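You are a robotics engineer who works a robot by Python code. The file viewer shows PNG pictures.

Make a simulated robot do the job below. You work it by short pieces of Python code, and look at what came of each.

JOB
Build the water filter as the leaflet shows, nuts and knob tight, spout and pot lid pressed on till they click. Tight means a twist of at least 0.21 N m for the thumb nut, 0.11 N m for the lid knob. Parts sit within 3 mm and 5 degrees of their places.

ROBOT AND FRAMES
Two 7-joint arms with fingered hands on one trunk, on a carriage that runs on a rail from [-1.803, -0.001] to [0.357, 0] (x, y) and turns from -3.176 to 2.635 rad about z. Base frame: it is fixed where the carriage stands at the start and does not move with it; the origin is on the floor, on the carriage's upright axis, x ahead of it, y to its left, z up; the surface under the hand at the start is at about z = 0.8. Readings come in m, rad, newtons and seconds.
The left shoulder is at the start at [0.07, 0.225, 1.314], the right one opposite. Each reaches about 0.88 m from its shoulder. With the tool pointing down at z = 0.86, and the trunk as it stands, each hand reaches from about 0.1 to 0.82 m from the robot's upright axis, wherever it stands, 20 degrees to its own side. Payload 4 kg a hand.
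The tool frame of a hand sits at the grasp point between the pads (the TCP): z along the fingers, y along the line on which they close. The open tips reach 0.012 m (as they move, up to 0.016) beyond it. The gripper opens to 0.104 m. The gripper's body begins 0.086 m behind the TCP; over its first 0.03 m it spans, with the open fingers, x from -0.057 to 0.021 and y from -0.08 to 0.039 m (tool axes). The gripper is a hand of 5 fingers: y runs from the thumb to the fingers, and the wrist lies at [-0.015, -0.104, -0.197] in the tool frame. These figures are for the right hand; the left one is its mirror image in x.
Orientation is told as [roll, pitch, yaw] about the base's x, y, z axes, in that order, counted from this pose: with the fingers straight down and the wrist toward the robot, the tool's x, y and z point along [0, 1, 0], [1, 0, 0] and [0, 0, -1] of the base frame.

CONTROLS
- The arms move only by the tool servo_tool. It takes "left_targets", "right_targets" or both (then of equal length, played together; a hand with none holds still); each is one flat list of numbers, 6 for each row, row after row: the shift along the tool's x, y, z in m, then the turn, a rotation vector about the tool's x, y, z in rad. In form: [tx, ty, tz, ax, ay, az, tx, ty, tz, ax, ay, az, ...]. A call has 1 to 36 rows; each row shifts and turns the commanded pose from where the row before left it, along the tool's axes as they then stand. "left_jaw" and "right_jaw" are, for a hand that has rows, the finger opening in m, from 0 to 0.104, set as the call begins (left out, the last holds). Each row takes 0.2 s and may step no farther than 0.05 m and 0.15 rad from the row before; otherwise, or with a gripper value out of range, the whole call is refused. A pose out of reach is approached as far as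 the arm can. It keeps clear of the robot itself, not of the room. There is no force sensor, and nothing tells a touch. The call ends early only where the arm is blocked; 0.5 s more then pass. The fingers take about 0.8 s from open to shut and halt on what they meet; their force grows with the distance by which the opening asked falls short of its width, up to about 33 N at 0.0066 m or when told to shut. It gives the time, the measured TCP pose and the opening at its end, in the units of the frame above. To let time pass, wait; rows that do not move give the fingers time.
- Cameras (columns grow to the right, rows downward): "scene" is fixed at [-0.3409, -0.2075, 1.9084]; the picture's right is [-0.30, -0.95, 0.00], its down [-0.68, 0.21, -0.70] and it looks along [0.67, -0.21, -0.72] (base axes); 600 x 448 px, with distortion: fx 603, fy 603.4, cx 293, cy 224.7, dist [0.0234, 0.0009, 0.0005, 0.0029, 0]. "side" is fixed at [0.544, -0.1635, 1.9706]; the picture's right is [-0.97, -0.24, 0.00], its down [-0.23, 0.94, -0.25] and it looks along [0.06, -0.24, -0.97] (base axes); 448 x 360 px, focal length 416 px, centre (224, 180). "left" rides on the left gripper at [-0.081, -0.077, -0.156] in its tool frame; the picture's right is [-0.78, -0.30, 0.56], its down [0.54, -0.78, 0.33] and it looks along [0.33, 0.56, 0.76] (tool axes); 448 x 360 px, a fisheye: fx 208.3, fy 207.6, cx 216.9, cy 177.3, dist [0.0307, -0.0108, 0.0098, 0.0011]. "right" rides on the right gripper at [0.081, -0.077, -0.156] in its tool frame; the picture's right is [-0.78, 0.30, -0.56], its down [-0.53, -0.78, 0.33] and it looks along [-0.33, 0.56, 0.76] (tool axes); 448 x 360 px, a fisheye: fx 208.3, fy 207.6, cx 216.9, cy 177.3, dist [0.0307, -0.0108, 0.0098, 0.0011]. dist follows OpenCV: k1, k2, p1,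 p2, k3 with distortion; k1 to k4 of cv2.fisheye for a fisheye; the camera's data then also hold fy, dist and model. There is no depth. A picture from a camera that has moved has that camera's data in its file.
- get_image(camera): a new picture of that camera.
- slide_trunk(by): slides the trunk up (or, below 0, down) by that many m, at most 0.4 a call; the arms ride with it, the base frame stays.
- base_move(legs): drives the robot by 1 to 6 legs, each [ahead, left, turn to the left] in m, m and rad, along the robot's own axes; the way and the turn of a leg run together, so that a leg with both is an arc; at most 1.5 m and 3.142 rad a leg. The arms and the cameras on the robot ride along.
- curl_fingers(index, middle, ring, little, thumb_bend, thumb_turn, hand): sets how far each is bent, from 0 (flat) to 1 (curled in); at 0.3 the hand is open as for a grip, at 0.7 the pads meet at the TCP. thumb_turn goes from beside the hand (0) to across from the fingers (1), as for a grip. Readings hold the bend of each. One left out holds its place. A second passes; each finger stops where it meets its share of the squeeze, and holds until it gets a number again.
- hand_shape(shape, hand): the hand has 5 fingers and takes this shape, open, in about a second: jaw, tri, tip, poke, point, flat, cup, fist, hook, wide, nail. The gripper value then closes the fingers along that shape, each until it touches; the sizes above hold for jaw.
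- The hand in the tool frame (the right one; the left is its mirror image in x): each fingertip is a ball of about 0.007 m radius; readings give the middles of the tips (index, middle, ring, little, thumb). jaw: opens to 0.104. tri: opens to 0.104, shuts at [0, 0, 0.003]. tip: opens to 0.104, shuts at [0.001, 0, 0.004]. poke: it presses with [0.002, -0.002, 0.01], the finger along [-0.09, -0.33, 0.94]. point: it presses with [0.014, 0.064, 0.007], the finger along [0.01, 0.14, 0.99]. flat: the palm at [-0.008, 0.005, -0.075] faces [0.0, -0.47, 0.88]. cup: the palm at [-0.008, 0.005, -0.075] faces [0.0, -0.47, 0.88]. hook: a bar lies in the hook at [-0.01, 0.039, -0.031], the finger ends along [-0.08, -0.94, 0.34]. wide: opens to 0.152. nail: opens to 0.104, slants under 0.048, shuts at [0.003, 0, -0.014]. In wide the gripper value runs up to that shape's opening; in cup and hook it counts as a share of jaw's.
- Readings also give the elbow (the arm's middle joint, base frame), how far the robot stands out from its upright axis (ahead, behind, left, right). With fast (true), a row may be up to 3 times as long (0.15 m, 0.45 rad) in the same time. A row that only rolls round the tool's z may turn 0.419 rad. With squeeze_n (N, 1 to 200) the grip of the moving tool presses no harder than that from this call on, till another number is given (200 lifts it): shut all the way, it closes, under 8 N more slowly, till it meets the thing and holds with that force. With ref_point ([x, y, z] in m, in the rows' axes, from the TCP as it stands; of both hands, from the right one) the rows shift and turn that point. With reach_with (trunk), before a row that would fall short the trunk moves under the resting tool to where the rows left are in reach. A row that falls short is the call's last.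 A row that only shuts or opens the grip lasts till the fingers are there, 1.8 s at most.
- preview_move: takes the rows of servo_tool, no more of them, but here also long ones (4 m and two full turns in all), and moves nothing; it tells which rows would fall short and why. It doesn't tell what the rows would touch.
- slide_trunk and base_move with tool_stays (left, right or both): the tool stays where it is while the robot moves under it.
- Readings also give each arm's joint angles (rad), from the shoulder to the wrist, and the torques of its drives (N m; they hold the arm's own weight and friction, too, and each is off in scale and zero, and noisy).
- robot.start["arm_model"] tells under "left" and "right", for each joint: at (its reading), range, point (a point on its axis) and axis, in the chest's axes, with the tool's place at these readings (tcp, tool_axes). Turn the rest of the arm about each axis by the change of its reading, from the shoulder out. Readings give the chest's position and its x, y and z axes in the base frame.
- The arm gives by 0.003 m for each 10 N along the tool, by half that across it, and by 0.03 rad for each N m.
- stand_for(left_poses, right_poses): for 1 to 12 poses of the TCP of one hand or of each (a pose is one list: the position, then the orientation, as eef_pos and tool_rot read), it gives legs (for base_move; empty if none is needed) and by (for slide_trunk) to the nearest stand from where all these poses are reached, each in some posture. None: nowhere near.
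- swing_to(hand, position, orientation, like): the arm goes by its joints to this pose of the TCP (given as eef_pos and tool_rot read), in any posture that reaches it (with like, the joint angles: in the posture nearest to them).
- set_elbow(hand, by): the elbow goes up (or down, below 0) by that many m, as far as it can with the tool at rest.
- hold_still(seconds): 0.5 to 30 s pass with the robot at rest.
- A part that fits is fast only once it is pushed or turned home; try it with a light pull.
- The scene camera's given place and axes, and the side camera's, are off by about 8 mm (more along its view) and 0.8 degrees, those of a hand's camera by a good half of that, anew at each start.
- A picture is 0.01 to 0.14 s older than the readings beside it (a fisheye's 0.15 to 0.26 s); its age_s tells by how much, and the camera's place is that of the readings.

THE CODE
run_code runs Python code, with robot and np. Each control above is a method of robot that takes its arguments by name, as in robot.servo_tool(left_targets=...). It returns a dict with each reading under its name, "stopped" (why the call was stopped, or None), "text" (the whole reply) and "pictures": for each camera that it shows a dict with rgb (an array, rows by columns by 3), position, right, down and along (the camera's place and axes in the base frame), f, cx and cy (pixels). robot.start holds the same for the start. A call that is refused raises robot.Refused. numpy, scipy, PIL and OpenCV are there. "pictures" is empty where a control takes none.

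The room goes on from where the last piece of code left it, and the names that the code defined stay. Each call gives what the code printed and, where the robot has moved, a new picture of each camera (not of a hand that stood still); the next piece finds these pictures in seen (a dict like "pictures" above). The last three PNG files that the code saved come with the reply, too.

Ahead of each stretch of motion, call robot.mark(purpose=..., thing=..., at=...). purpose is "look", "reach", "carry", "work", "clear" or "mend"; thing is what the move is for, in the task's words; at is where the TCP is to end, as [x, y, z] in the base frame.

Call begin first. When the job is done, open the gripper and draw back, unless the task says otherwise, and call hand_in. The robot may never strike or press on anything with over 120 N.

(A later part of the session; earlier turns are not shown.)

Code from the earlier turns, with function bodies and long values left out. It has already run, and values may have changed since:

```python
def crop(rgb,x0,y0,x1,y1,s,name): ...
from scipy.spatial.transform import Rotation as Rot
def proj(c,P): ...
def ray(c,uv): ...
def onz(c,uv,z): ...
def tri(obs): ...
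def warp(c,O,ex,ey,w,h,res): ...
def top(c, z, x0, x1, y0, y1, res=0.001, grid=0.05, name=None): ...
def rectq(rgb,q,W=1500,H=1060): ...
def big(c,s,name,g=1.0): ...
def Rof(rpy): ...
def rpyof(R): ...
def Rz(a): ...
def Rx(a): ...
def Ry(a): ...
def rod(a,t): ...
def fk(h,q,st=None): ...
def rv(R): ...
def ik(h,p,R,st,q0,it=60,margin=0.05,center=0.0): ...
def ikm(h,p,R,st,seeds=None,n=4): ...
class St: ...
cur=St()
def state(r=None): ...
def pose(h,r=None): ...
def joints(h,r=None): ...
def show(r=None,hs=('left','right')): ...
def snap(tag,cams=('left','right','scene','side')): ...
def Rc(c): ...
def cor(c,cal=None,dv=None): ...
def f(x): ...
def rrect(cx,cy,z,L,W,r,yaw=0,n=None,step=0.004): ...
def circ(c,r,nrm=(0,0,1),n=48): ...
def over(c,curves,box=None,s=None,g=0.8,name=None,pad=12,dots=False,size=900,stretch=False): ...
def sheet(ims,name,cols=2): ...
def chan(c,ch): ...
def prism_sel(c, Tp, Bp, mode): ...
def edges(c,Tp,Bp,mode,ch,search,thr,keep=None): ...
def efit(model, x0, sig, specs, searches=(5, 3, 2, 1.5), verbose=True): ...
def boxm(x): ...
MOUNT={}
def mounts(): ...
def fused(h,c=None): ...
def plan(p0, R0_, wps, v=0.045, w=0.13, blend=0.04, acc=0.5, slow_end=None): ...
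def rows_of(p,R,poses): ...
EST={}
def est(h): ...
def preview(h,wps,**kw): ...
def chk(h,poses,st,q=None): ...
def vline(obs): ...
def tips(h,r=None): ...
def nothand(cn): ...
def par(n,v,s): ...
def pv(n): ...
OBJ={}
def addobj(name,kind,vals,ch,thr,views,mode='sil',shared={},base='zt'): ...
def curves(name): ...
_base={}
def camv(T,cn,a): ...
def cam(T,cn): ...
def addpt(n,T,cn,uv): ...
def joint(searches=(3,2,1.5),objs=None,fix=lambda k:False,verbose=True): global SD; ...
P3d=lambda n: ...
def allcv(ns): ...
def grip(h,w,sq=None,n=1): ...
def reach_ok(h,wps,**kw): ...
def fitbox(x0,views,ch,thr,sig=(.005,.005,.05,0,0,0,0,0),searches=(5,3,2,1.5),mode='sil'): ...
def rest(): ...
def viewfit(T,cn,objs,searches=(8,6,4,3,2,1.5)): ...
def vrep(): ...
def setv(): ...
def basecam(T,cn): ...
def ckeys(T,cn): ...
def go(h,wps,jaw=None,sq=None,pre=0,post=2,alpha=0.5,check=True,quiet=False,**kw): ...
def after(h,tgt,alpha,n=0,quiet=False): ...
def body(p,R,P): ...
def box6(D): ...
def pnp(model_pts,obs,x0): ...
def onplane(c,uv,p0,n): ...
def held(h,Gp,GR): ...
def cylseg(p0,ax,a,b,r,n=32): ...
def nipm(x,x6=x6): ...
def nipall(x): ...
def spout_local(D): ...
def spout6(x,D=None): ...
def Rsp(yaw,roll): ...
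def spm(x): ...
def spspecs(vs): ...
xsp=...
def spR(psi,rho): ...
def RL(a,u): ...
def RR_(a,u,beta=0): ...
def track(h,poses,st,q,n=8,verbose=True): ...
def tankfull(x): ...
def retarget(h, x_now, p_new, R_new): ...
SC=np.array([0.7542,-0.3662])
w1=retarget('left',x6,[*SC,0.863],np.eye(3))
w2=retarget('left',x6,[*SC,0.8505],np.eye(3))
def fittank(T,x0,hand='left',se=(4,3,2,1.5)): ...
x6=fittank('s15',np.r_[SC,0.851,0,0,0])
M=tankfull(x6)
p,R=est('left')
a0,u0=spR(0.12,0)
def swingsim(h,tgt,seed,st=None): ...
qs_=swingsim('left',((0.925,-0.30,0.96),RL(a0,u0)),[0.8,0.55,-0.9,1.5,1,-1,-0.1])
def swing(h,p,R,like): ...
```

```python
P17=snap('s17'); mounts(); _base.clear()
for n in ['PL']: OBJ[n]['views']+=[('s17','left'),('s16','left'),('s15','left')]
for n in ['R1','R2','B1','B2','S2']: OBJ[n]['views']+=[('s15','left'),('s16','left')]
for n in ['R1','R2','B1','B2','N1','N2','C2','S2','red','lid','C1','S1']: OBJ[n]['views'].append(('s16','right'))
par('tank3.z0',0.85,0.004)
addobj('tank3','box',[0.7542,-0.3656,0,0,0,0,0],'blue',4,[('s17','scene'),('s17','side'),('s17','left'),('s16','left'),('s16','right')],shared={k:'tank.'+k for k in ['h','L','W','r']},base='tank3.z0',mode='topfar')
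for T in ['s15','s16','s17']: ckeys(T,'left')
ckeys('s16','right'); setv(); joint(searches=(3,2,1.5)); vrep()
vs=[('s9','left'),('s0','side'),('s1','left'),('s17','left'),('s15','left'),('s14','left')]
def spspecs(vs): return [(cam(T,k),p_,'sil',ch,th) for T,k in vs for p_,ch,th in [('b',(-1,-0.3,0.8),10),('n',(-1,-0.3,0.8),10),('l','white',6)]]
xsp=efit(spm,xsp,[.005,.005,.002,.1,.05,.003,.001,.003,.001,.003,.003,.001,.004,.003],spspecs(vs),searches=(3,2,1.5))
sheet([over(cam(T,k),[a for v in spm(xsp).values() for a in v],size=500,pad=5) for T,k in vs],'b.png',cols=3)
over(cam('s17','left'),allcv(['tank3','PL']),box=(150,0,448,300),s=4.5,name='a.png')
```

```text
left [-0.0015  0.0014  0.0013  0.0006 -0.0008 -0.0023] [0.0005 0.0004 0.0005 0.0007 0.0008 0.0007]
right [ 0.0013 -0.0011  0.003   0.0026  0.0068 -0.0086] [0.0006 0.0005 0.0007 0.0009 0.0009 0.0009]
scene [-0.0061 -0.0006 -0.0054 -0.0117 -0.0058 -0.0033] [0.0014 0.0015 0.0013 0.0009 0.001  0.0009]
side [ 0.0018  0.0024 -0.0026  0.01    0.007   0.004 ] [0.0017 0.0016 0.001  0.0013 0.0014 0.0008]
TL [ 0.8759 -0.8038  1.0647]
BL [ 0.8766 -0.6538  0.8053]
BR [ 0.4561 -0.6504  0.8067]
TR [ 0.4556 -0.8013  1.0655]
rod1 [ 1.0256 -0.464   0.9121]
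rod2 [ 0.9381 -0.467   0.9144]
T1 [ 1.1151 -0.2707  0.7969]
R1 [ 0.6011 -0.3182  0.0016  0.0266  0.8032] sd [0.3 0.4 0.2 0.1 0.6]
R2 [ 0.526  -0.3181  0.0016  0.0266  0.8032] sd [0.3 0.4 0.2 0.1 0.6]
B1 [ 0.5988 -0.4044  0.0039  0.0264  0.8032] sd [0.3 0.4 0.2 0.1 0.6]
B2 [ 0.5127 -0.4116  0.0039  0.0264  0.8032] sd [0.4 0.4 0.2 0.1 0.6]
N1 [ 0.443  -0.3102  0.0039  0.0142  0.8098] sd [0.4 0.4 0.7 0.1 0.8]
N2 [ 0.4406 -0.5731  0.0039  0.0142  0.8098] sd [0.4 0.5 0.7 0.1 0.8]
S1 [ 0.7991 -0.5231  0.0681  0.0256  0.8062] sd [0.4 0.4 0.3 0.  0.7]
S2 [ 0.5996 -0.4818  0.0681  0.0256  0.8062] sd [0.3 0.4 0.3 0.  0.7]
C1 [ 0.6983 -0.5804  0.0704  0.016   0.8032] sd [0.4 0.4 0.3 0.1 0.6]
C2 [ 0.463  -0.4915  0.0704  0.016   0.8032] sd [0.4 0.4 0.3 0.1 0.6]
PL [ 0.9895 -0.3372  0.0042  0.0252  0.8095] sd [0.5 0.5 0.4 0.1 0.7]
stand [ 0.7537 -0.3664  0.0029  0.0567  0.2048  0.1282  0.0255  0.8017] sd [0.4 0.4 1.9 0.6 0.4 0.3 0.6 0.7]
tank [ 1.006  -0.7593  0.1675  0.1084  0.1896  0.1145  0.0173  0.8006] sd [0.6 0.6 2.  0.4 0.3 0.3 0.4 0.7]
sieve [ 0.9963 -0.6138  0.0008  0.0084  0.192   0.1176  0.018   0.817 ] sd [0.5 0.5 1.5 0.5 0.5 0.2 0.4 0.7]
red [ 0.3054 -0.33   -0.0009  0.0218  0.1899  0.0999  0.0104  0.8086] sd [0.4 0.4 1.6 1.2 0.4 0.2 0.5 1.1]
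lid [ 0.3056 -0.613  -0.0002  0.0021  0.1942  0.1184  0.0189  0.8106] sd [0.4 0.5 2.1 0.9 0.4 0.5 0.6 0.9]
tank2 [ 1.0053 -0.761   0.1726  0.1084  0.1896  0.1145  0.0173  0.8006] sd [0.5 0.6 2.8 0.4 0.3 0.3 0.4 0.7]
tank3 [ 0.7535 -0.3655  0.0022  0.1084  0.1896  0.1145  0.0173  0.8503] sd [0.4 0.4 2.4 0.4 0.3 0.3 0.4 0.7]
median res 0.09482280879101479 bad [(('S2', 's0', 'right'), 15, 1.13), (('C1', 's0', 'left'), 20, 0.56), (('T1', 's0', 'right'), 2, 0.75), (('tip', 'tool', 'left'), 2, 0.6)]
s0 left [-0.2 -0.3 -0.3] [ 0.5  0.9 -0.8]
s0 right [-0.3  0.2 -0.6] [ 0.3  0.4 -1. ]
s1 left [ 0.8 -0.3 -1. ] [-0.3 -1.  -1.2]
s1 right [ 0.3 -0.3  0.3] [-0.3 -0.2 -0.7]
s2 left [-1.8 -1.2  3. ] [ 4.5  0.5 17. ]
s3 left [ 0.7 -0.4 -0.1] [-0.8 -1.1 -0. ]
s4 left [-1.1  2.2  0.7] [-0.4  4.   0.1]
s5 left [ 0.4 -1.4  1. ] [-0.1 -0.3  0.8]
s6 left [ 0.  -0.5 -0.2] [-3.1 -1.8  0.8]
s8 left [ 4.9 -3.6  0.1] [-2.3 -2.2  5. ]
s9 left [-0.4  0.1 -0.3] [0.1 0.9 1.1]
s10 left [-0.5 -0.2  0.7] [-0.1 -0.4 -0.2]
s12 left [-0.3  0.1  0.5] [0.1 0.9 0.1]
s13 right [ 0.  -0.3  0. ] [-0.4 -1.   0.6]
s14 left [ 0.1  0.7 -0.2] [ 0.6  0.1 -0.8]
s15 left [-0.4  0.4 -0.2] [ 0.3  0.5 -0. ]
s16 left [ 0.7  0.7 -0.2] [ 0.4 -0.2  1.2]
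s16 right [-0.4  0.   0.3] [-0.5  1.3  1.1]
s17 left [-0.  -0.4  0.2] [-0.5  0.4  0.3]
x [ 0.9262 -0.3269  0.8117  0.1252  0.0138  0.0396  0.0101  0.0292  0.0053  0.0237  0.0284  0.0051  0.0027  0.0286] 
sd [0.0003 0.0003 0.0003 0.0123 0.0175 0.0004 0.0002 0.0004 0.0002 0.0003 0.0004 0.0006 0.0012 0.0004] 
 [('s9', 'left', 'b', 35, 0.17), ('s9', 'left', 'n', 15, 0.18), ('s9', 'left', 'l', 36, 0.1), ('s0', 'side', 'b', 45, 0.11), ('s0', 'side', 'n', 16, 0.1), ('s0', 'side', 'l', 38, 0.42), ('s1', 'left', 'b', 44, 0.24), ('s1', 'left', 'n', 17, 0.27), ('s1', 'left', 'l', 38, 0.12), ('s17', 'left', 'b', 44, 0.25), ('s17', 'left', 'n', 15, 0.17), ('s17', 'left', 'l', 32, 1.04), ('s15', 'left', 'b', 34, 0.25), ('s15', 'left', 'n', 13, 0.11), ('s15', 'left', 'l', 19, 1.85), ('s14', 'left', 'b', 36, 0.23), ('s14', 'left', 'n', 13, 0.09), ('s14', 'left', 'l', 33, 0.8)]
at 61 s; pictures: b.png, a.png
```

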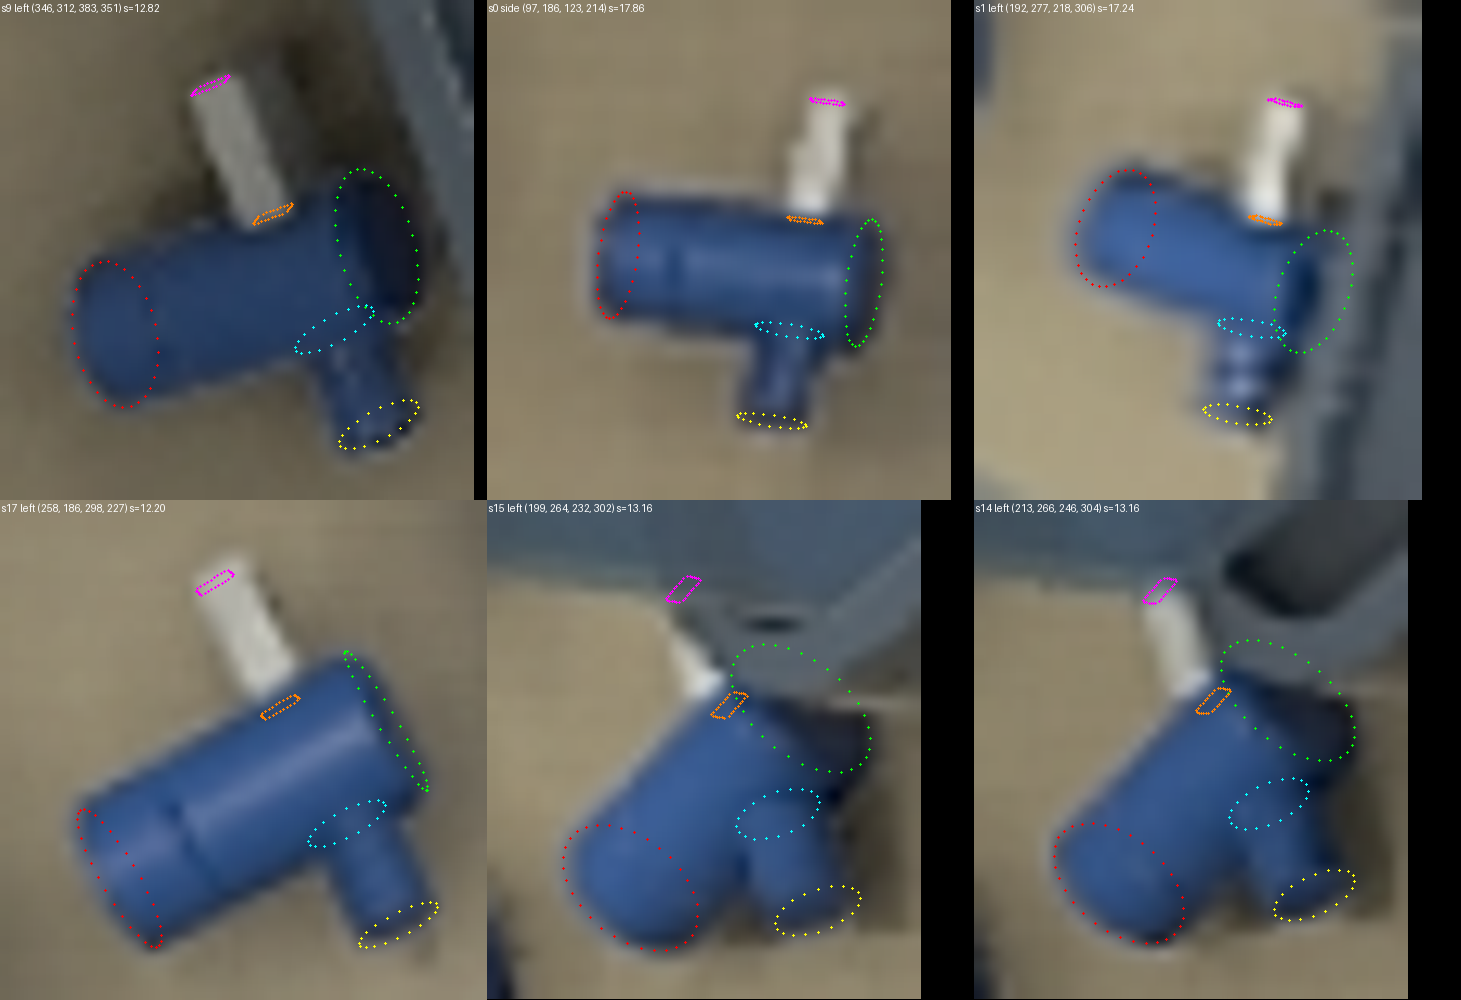

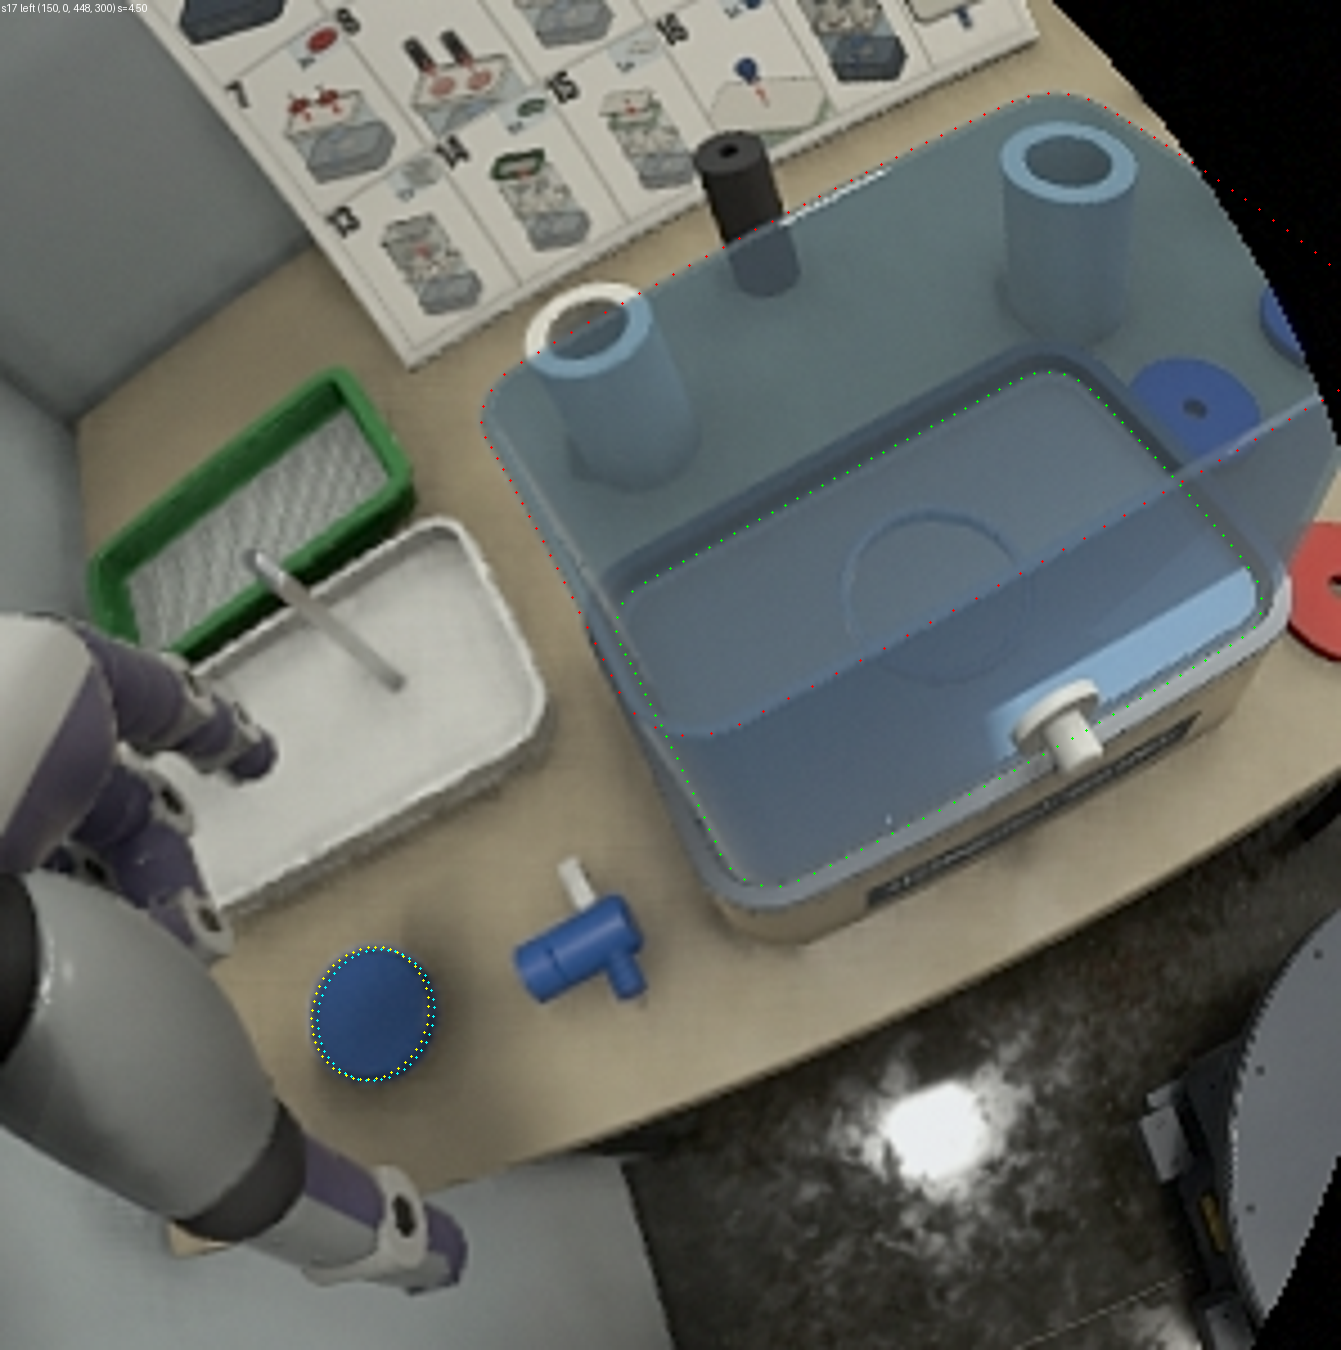

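```python
SP=dict(Lb=0.040,rb=0.010,dn=0.0293,rn=0.0053,ln=0.024,dl=0.0288,tl=0.006,wl=0.012,hl=0.0286)
a0,u0=spR(xsp[3],0); Rg=RL(a0,u0); pg=xsp[:3]-0.009*a0+[0,0,0.003]
robot.mark(purpose='reach',thing='spout',at=list(pg))
go('left',[(pg+[0,0,0.05],Rg),(pg,Rg)],jaw=0.036,blend=0.02,slow_end=0.2,post=2)
P18=snap('s18',['left'])
print(cur.r['left_fingertips'])
x_=np.r_[xsp[:3],rv(Rsp(xsp[3],0))]
over(cam('s18','left'),[a for v in spout6(x_).values() for a in v]+list(tips('left')),box=(170,150,300,280),s=8,name='a.png')
```

```text
left 8 rows; at [ 0.9193 -0.3278  0.8151] err mm [2.  0.3 0.4] rot [ 4. -1. -4.] w 0.0345 q [0.738, 0.494, -0.923, 1.239, 0.979, -0.848, -0.216] elb [0.8196, 0.0786, 1.0538] tq [16.89, 3.16, 5.31, 4.0, 0.23, 0.86, 0.21]
[[0.0002, 0.0246, 0.0041], [0.0086, -0.004, -0.0469], [0.0248, -0.0065, -0.0548], [0.0363, -0.0088, -0.0622], [0.0001, -0.0263, 0.0031]]
at 64 s; pictures: scene, left, side, a.png
```

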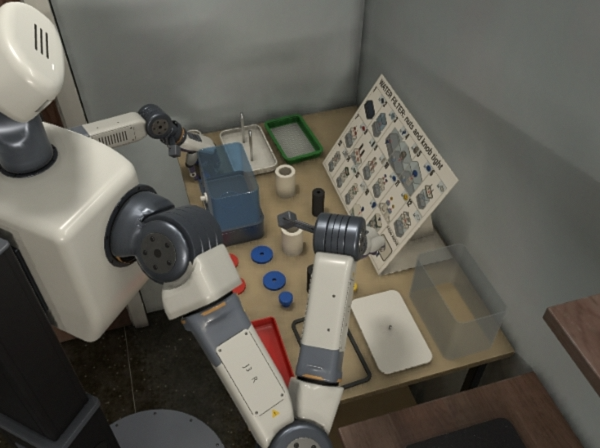

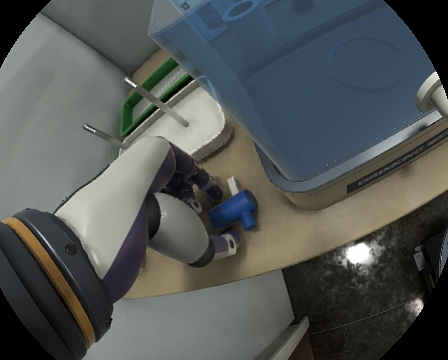

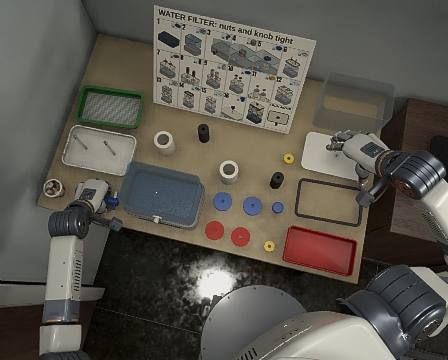

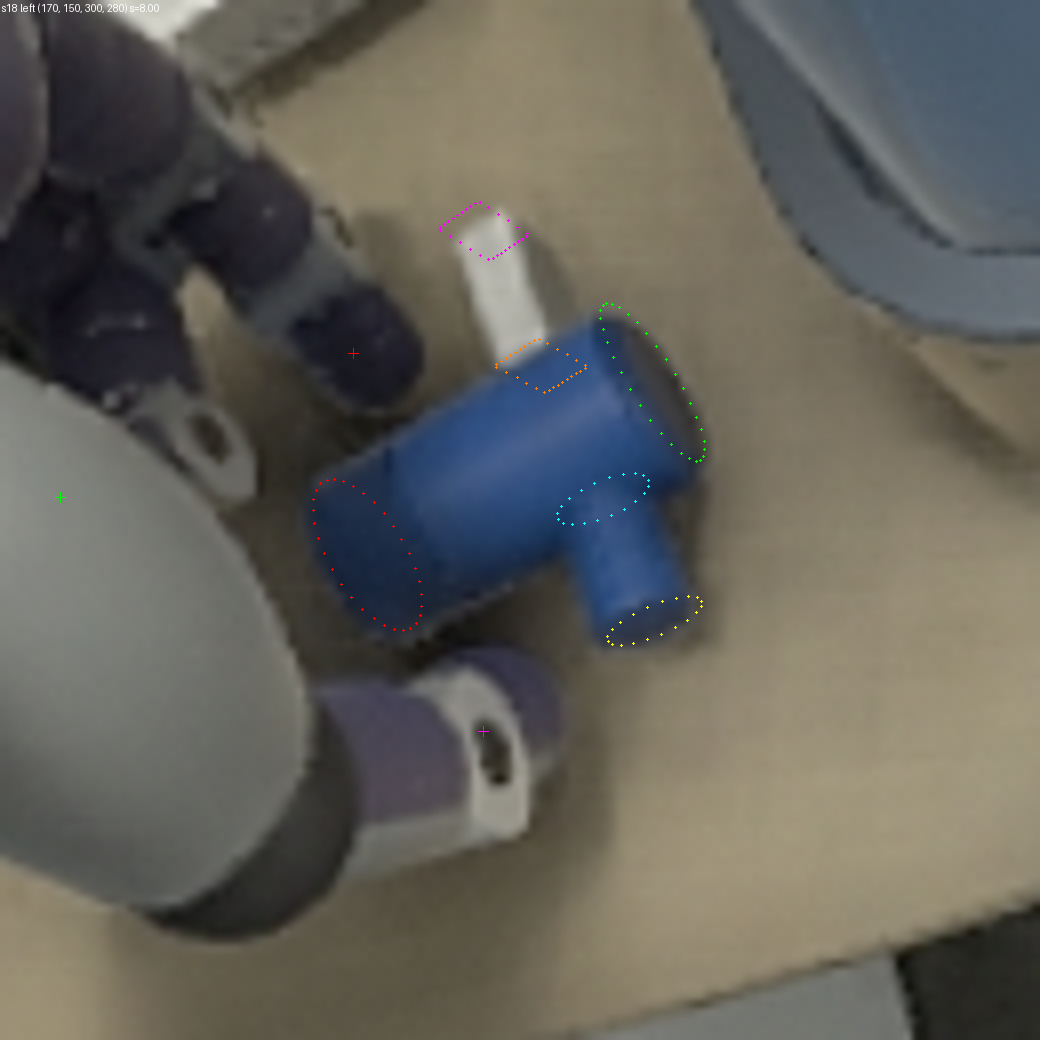

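```python
grip('left',0.0,sq=12)
p,R=est('left')
robot.mark(purpose='carry',thing='spout',at=[0.8,-0.34,1.10])
go('left',[(p+[0.003,0,0.05],R)],v=0.03,post=0)
cur.r=robot.hand_shape(shape='tri',hand='right'); print(cur.r['right_fingertips'],cur.r['right_bend'],cur.r['left_fingertips'],cur.r['left_gripper_width'])
P19=snap('s19')
SP.update(tl=0.005,wl=0.005)
x_=np.r_[xsp[:3]+[0.003,0,0.05],rv(Rsp(xsp[3],0))]
xh=efit(spout6,x_,[.002]*3+[.1]*3,spspecs([('s19','left')]),searches=(3,2,1.5))
over(cam('s19','left'),[a for v in spout6(xh).values() for a in v]+list(tips('left')),box=(170,150,300,280),s=8,name='a.png')
```

```text
left grip w 0.0178 tips [[-0.0003, 0.0161, 0.0037], [0.0083, -0.0032, -0.0518], [0.0253, -0.007, -0.061], [0.0363, -0.0078, -0.0662], [-0.0005, -0.0152, 0.003]] bend [0.63, 0.96, 0.98, 0.99, 0.64, 1.0] pos [0.9197, -0.3281, 0.8156] None
left 3 rows; at [ 0.9204 -0.328   0.8656] err mm [-0.9 -0.   0.7] rot [-0. -2.  6.] w 0.0177 q [0.78, 0.536, -0.901, 1.36, 0.967, -0.951, -0.133] elb [0.8337, 0.0821, 1.0693] tq [18.03, 2.06, 5.92, 2.86, 0.37, 0.96, 0.16]
[[0.0085, 0.0581, 0.0034], [-0.009, 0.0586, 0.0035], [-0.0246, -0.0085, -0.0525], [-0.0366, -0.0085, -0.0577], [-0.0003, -0.0596, 0.0021]] [0.31, 0.3, 0.93, 0.93, 0.3, 0.97] [[-0.0003, 0.0161, 0.0037], [0.0076, -0.0018, -0.0585], [0.0256, -0.0047, -0.0656], [0.037, -0.0062, -0.0693], [-0.0005, -0.0152, 0.003]] 0.017
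x [ 0.9272 -0.329   0.8619  1.6446  0.095   0.0703] 
sd [0.0004 0.0006 0.001  0.0182 0.0183 0.0179] 
 [('s19', 'left', 'b', 37, 0.21), ('s19', 'left', 'n', 14, 0.12), ('s19', 'left', 'l', 20, 0.1)]
at 68 s; pictures: scene, left, side, a.png
```

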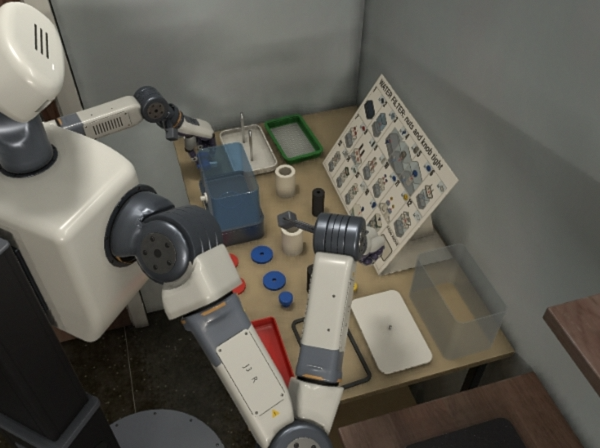

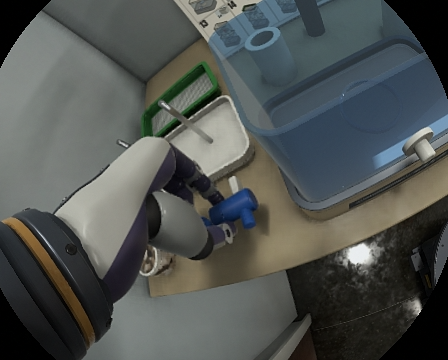

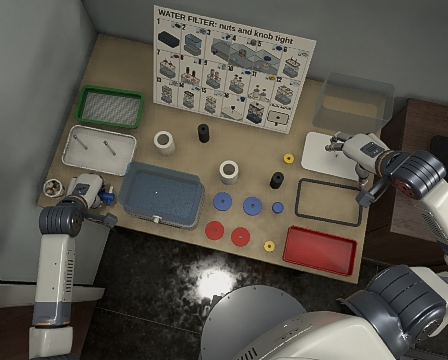

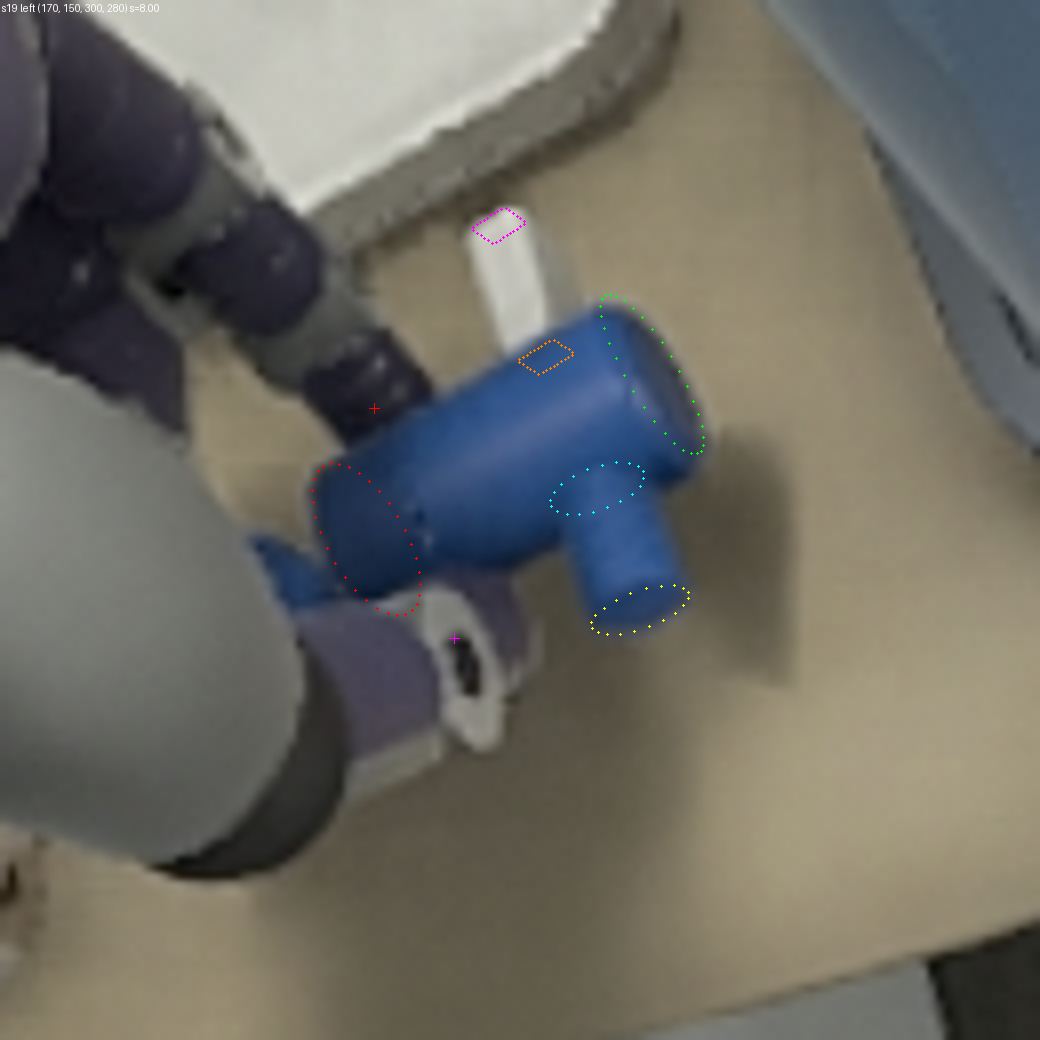

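```python
pL,RLc=fused('left'); Rs=Rot.from_rotvec(xh[3:]).as_matrix()
Sp_L=RLc.T@(xh[:3]-pL); SR_L=RLc.T@Rs; print('spout in left tool',Sp_L,'\n',SR_L)
def Rspout(psi,rho): a,u=spR(psi,rho); return np.array([a,np.cross(u,a),u]).T
Rh=Rspout(-0.5,-0.8); ph=np.array([0.81,-0.365,1.12])
RLh=Rh@SR_L.T; pLh=ph-RLh@Sp_L
BETA=0.17; DG=0.0305
def right_on(p,Rs,beta=BETA):
    a,u=Rs[:,0],Rs[:,2]; R=RR_(a,u,beta); return p-DG*a-0.0035*R[:,2]-0.001*R[:,1],R
pRh,RRh=right_on(ph,Rh); st=state()
track('left',[((0.915,-0.33,1.05),RLc),(pLh,RLh)],st,joints('left'))
pre=pRh-0.055*RRh[:,2]
qr=swingsim('right',(pre,RRh),[0.45,0.4,-1.15,2.0,-1.5,-0.75,1.1])
Rf=Rspout(-np.pi/2,-np.pi/2); pf=np.array([0.7535,-0.304,0.8816]); pRf,RRf=right_on(pf,Rf)
track('right',[(pRh,RRh),(pRf+[0,0.04,0.15],RRf),(pRf+[0,0.04,0.0],RRf),(pRf,RRf)],st,qr)
print(reach_ok('left',[((0.915,-0.33,1.05),RLc),(pLh,RLh)]))
```

```text
spout in left tool [0.0066 0.0019 0.0036] 
 [[ 0.9996  0.0117 -0.0253]
 [ 0.0244  0.0747  0.9969]
 [ 0.0135 -0.9971  0.0744]]
  left [ 0.915 -0.33   1.05 ] err 0.000 [ 1.11  0.64 -0.96  1.57  1.15 -1.23  0.06] elbow [0.88 0.08 1.16] wrist [ 0.92 -0.22  1.25]
  left [ 0.806 -0.358  1.121] err 0.000 [ 0.63  0.51 -0.43  1.66  1.87 -0.94 -0.95] elbow [0.81 0.1  1.04] wrist [ 0.92 -0.17  1.17]
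q2 [ 0.53  0.7  -1.07  2.19 -1.19 -0.39  1.06] 6.622767195803138e-06 1.0121303358296304e-05
  tcp [ 0.322 -0.511  1.032] z [ 0.  0. -1.] elbow [ 0.01 -0.31  1.06] wrist [ 0.24 -0.45  1.23] cam [ 0.32 -0.4   1.19]
  tcp [ 0.389 -0.561  1.028] z [ 0.12 -0.18 -0.98] elbow [ 0.04 -0.33  1.03] wrist [ 0.29 -0.46  1.2 ] cam [ 0.38 -0.42  1.16]
  tcp [ 0.466 -0.589  1.044] z [ 0.24 -0.39 -0.89] elbow [ 0.08 -0.36  1.02] wrist [ 0.34 -0.45  1.17] cam [ 0.44 -0.42  1.14]
  tcp [ 0.549 -0.583  1.078] z [ 0.39 -0.57 -0.73] elbow [ 0.12 -0.39  1.01] wrist [ 0.4  -0.43  1.15] cam [ 0.5  -0.4   1.13]
  tcp [ 0.63  -0.534  1.118] z [ 0.58 -0.65 -0.5 ] elbow [ 0.15 -0.41  1.02] wrist [ 0.45 -0.4   1.13] cam [ 0.55 -0.36  1.11]
  tcp [ 0.695 -0.444  1.142] z [ 0.77 -0.58 -0.27] elbow [ 0.19 -0.44  1.03] wrist [ 0.49 -0.37  1.11] cam [ 0.57 -0.31  1.08]
  tcp [ 0.729 -0.329  1.126] z [ 0.92 -0.37 -0.12] elbow [ 0.22 -0.46  1.04] wrist [ 0.51 -0.33  1.09] cam [ 0.57 -0.27  1.03]
  right [ 0.78 -0.35  1.12] err 0.000 [ 0.44  0.49 -0.86  2.   -1.1  -0.15  0.89] elbow [ 0.26 -0.42  1.  ] wrist [ 0.56 -0.35  1.08]
  right [ 0.752 -0.23   1.032] err 0.000 [ 0.25 -0.28 -1.22  1.66 -1.25 -1.53 -0.34] elbow [ 0.39 -0.19  0.96] wrist [ 0.65 -0.04  1.08]
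  right [ 0.752 -0.23   0.882] err 0.000 [ 0.15 -0.24 -1.2   1.28 -1.38 -1.38  0.08] elbow [ 0.36 -0.18  0.95] wrist [ 0.65 -0.04  0.93]
  right [ 0.752 -0.27   0.882] err 0.000 [ 0.19 -0.17 -1.16  1.34 -1.33 -1.33  0.07] elbow [ 0.35 -0.2   0.95] wrist [ 0.65 -0.08  0.93]
True
at 68 s; pictures: scene, side
```

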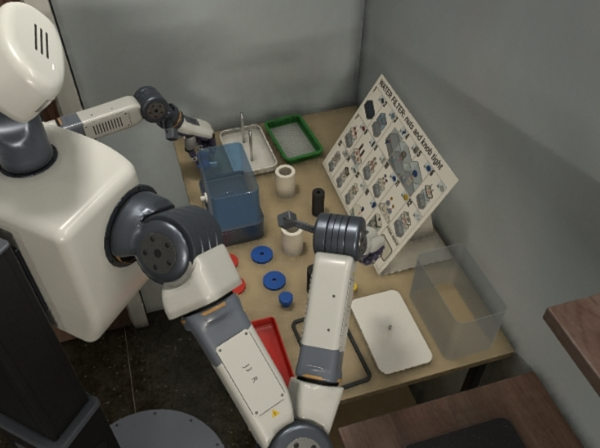

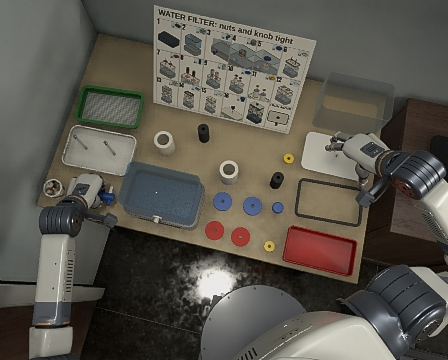

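```python
Rh=Rspout(-0.8,-0.8); ph=np.array([0.80,-0.375,1.11])
RLh=Rh@SR_L.T; pLh=ph-RLh@Sp_L
pRh,RRh=right_on(ph,Rh); pre=pRh-0.055*RRh[:,2]
track('left',[((0.915,-0.33,1.05),RLc),(pLh,RLh)],st,joints('left'))
qr=swingsim('right',(pre,RRh),[0.4,0.3,-1.15,2.0,-1.3,-0.8,0.8])
assert reach_ok('left',[((0.915,-0.33,1.05),RLc),(pLh,RLh)]) and qr[5]<-0.4
robot.mark(purpose='reach',thing='spout',at=list(pRh))
swing('right',pre,RRh,qr)
robot.mark(purpose='carry',thing='spout',at=list(pLh))
go('left',[((0.915,-0.33,1.05),RLc),(pLh,RLh)],post=3,slow_end=0.3)
P20=snap('s20')
big(P20['right'],3,'a.png',0.8); big(P20['left'],3,'b.png',0.8)
```

```text
left [ 0.915 -0.33   1.05 ] err 0.000 [ 1.11  0.64 -0.96  1.57  1.15 -1.23  0.06] elbow [0.88 0.08 1.16] wrist [ 0.92 -0.22  1.25]
  left [ 0.798 -0.368  1.111] err 0.000 [ 0.77  0.37 -0.43  1.35  2.01 -1.31 -1.16] elbow [0.81 0.04 1.06] wrist [ 0.96 -0.22  1.16]
q2 [ 0.4   0.48 -1.1   2.2  -1.09 -0.71  0.61] 7.74546406882857e-06 1.9138541366149208e-05
  tcp [ 0.322 -0.511  1.032] z [ 0.  0. -1.] elbow [ 0.01 -0.31  1.06] wrist [ 0.24 -0.45  1.23] cam [ 0.32 -0.4   1.19]
  tcp [ 0.379 -0.545  1.007] z [ 0.06 -0.13 -0.99] elbow [ 0.04 -0.32  1.03] wrist [ 0.28 -0.46  1.19] cam [ 0.38 -0.41  1.15]
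  tcp [ 0.449 -0.562  0.998] z [ 0.11 -0.3  -0.95] elbow [ 0.08 -0.34  1.01] wrist [ 0.34 -0.44  1.16] cam [ 0.44 -0.41  1.11]
  tcp [ 0.53  -0.554  1.01 ] z [ 0.21 -0.49 -0.85] elbow [ 0.12 -0.35  0.99] wrist [ 0.4  -0.41  1.13] cam [ 0.5  -0.38  1.09]
  tcp [ 0.615 -0.514  1.042] z [ 0.36 -0.65 -0.67] elbow [ 0.17 -0.37  0.98] wrist [ 0.46 -0.37  1.11] cam [ 0.55 -0.33  1.07]
  tcp [ 0.688 -0.434  1.084] z [ 0.56 -0.72 -0.42] elbow [ 0.21 -0.39  0.98] wrist [ 0.5  -0.31  1.1 ] cam [ 0.59 -0.27  1.05]
  tcp [ 0.733 -0.317  1.116] z [ 0.77 -0.62 -0.12] elbow [ 0.25 -0.4   0.99] wrist [ 0.52 -0.25  1.08] cam [ 0.6  -0.21  1.02]
Traceback (most recent call last):
  File "code47", line 9, in <module>
    swing('right',pre,RRh,qr)
    ~~~~~^^^^^^^^^^^^^^^^^^^^
  File "code42", line 4, in swing
    cur.r=robot.swing_to(hand=h,position=[float(a) for a in p],orientation=[float(a) for a in rpyof(R)],like=[float(a) for a in like]); EST[h]=(np.array(p,float),R); after(h,EST[h],0.0)
          ~~~~~~~~~~~~~~^^^^^^^^^^^^^^^^^^^^^^^^^^^^^^^^^^^^^^^^^^^^^^^^^^^^^^^^^^^^^^^^^^^^^^^^^^^^^^^^^^^^^^^^^^^^^^^^^^^^^^^^^^^^^^
Refused: it found no way there; nothing moved
at 68 s; pictures: scene, side
```

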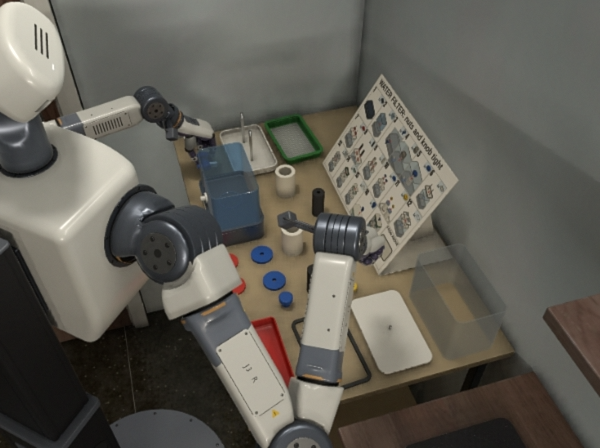

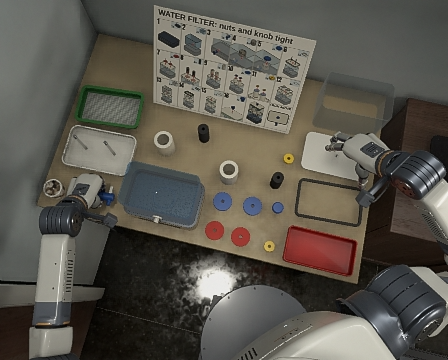

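```python
def jpath(h,q2,n=6,st=None):
    st=st or state(); q=joints(h); out=[]
    for t in np.linspace(0,1,n+1)[1:]: out.append(fk(h,q+(q2-q)*t,st)[:2])
    return out
wp=jpath('right',qr); wp[-1]=(pre,RRh)
wp=[(p+[0,0,0.03*np.sin(np.pi*(i+1)/6)],R) for i,(p,R) in enumerate(wp)]
print(preview('right',wp+[(pRh,RRh)]))
pRf,RRf=right_on(pf,Rf)
p,R=est('right'); rows=rows_of(p,R,wp+[(pRh,RRh),(pRf+[0,0.05,0.15],RRf),(pRf+[0,0.04,0.0],RRf),(pRf,RRf)])
print(robot.preview_move(right_targets=rows)['text'])
```

```text
every row is in reach
right fingertips at the last pose, as now bent (base frame): [[0.811, -0.32, 1.143], [0.805, -0.331, 1.157], [0.721, -0.339, 1.128], [0.713, -0.343, 1.137], [0.746, -0.383, 1.068]]
right hand would fall short: row 8 (row 8: the arm would meet the robot's body; short by 0.039 m and 0.279 rad; another posture of the arm reaches the last pose; with reach_with the robot looks for a place from which the rows are in reach)
right fingertips at the last pose, as now bent (base frame): [[0.81, -0.272, 0.873], [0.811, -0.276, 0.89], [0.744, -0.224, 0.916], [0.743, -0.221, 0.928], [0.693, -0.273, 0.882]]
at 68 s; pictures: scene, side
```

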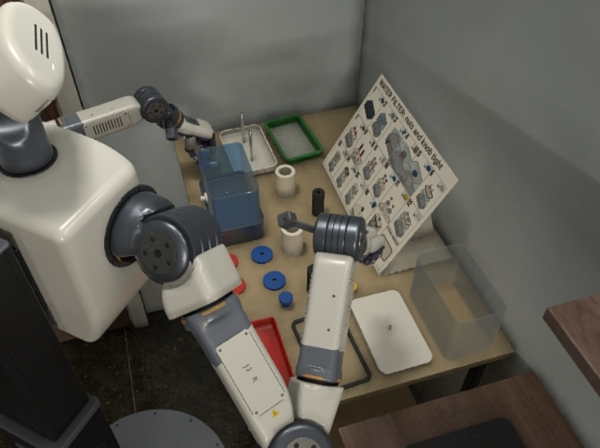

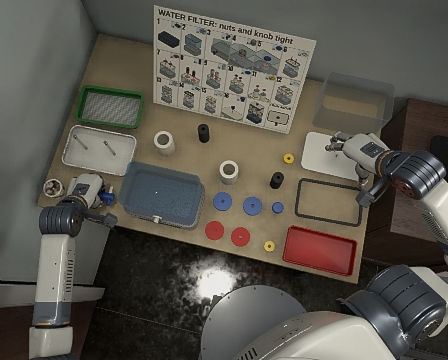

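```python
def emul(poses,dh=0,dx=0,dz=0):
    c=np.array([state()[0],0,0]); return [(c+Rz(-dh)@(np.array(p)-c-[dx,0,dz]),Rz(-dh)@R) for p,R in poses]
def pv_rows(h,poses):
    p,R=est(h); t=robot.preview_move(**{h+'_targets':rows_of(p,R,poses)})['text']; return t.split('\n')[0][:170]
for beta in [0.17,0.45]:
  for dh,dx,dz in [(0,0,0),(0.2,0,0),(0.35,0,0),(0,-0.08,0),(0,0,0.08),(0.15,-0.04,0.04)]:
    pRf,RRf=right_on(pf,Rf,beta)
    ps=emul([(pRf+[0,0.035,0.11],RRf),(pRf+[0,0.035,0.0],RRf),(pRf,RRf)],dh,dx,dz)
    print(beta,dh,dx,dz,pv_rows('right',wp+[(pRh,RRh)]+ps))
```

```text
0.17 0 0 0 right hand would fall short: row 8 (row 8: the arm would meet the robot's body; short by 0.016 m and 0.105 rad; another posture of the arm reaches the last pose; with rea
0.17 0.2 0 0 every row is in reach
0.17 0.35 0 0 every row is in reach
0.17 0 -0.08 0 right hand would fall short: row 8, 9, 10 (row 8: the arm would meet the robot's body; short by 0.064 m and 0.384 rad; the last pose is in reach with the trunk moved by -
0.17 0 0 0.08 right hand would fall short: row 8, 9 (row 8: the arm would meet the robot's body; short by 0.027 m and 0.122 rad; the last pose is in reach with the trunk moved by -0.05
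0.17 0.15 -0.04 0.04 right hand would fall short: row 8 (row 8: the arm would meet the robot's body; short by 0.006 m and 0.035 rad; another posture of the arm reaches the last pose; with rea
0.45 0 0 0 every row is in reach
0.45 0.2 0 0 every row is in reach
0.45 0.35 0 0 every row is in reach
0.45 0 -0.08 0 right hand would fall short: row 8, 9 (row 8: the arm would meet the robot's body; short by 0.057 m and 0.332 rad; another posture of the arm reaches the last pose; with 
0.45 0 0 0.08 right hand would fall short: row 8 (row 8: the arm would meet the robot's body; short by 0.008 m and 0.035 rad; another posture of the arm reaches the last pose; with rea
0.45 0.15 -0.04 0.04 every row is in reach
at 68 s; pictures: scene, side
```

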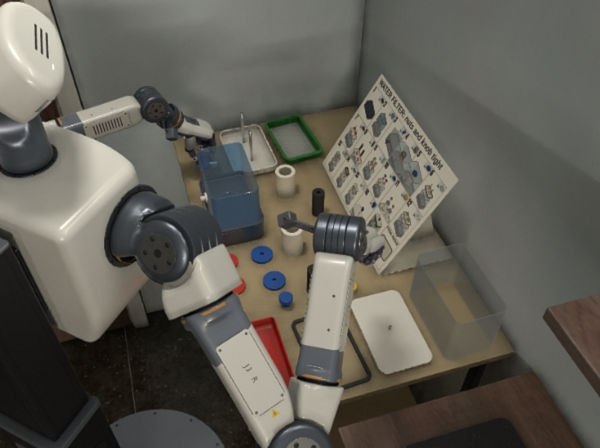

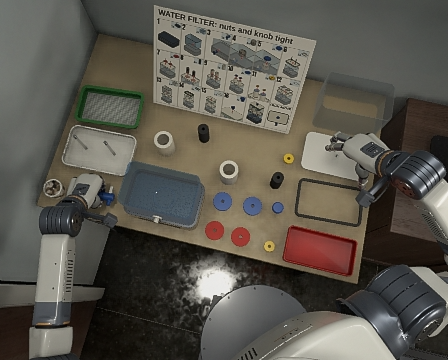

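```python
BETA=0.45
pRh,RRh=right_on(ph,Rh,BETA); pre=pRh-0.05*RRh[:,2]; pRf,RRf=right_on(pf,Rf,BETA)
qr=swingsim('right',(pre,RRh),[0.4,0.4,-1.15,2.1,-0.7,-0.8,0.5])
wp=jpath('right',qr); wp[-1]=(pre,RRh)
wp=[(p+[0,0,0.03*np.sin(np.pi*(i+1)/6)],R) for i,(p,R) in enumerate(wp)]
t=pv_rows('right',wp+[(pRh,RRh),(pRf+[0,0.035,0.12],RRf),(pRf+[0,0.035,0.0],RRf),(pRf,RRf)]); print(t)
def go2(wl,wr,jl=None,jr=None,post=2,alpha=0.5,delay=(0,0),sq=None,kwl={},kwr={},check=True,**kw):
    out={}
    for h,w_,d,k2 in (('left',wl,delay[0],kwl),('right',wr,delay[1],kwr)):
        p,R=est(h); out[h]=[(p,R)]*d+(plan(p,R,w_,**{**kw,**k2}) if w_ else [(p,R)])
    n=max(len(v) for v in out.values())+post
    for h in out: out[h]+=[out[h][-1]]*(n-len(out[h]))
    rows={h:rows_of(*est(h),out[h]) for h in out}
    if check:
        t=robot.preview_move(left_targets=rows['left'][:216],right_targets=rows['right'][:216])['text']
        if not t.startswith('every row is in reach'): print('PREVIEW',t[:600]); raise RuntimeError('out of reach')
    for i in range(0,n*6,216):
        a={h+'_targets':rows[h][i:i+216] for h in rows}
        if i==0:
            if jl is not None: a['left_jaw']=float(jl)
            if jr is not None: a['right_jaw']=float(jr)
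            if sq is not None: a['squeeze_n']=sq
        cur.r=robot.servo_tool(**a)
        last=i+216>=n*6
        if last or cur.r['stopped']:
            for h in out: after(h,out[h][-1],alpha if np.isscalar(alpha) else alpha[h=='right'],n)
            break
assert t.startswith('every')
robot.mark(purpose='carry',thing='spout',at=list(ph))
go2([((0.915,-0.33,1.05),RLc),(pLh,RLh)],wp,jr=0.04,post=3,slow_end=0.3)
P20=snap('s20')
big(P20['right'],3,'a.png',0.8); big(P20['left'],3,'b.png',0.8)
```

```text
q2 [ 0.54  0.62 -1.03  2.27 -0.55 -0.59  0.51] 1.038845445711613e-05 3.977458437107549e-05
  tcp [ 0.322 -0.511  1.032] z [ 0.  0. -1.] elbow [ 0.01 -0.31  1.06] wrist [ 0.24 -0.45  1.23] cam [ 0.32 -0.4   1.19]
  tcp [ 0.395 -0.537  1.023] z [ 0.11 -0.12 -0.99] elbow [ 0.04 -0.33  1.03] wrist [ 0.29 -0.45  1.2 ] cam [ 0.37 -0.41  1.16]
  tcp [ 0.475 -0.546  1.029] z [ 0.23 -0.26 -0.94] elbow [ 0.08 -0.35  1.01] wrist [ 0.34 -0.45  1.18] cam [ 0.43 -0.4   1.14]
  tcp [ 0.557 -0.532  1.05 ] z [ 0.36 -0.4  -0.84] elbow [ 0.12 -0.38  1.01] wrist [ 0.4  -0.42  1.16] cam [ 0.49 -0.37  1.13]
  tcp [ 0.634 -0.491  1.081] z [ 0.52 -0.5  -0.7 ] elbow [ 0.16 -0.4   1.01] wrist [ 0.45 -0.39  1.15] cam [ 0.53 -0.33  1.12]
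  tcp [ 0.696 -0.422  1.111] z [ 0.69 -0.52 -0.51] elbow [ 0.2  -0.43  1.02] wrist [ 0.49 -0.35  1.14] cam [ 0.56 -0.29  1.1 ]
  tcp [ 0.733 -0.33   1.126] z [ 0.84 -0.43 -0.31] elbow [ 0.24 -0.45  1.03] wrist [ 0.51 -0.31  1.12] cam [ 0.57 -0.24  1.07]
every row is in reach
left 19 rows; at [ 0.798  -0.3658  1.1108] err mm [-0.1  1.8 -0.1] rot [3. 1. 1.] w 0.0169 q [0.764, 0.377, -0.44, 1.363, 2.018, -1.297, -1.157] elb [0.8122, 0.0453, 1.0566] tq [17.87, 3.05, 4.21, 3.98, 1.17, 0.71, 0.19]
right 19 rows; at [ 0.7306 -0.3313  1.1267] err mm [-2.4 -1.   0.7] rot [-3. -1.  0.] w 0.0401 q [0.271, 0.454, -0.74, 2.286, -0.185, -0.473, -0.045] elb [0.2314, -0.3789, 0.9783] tq [8.34, 0.36, 4.64, 6.42, -0.24, 0.88, 0.28]
at 72 s; pictures: scene, right, left, side, a.png, b.png
```

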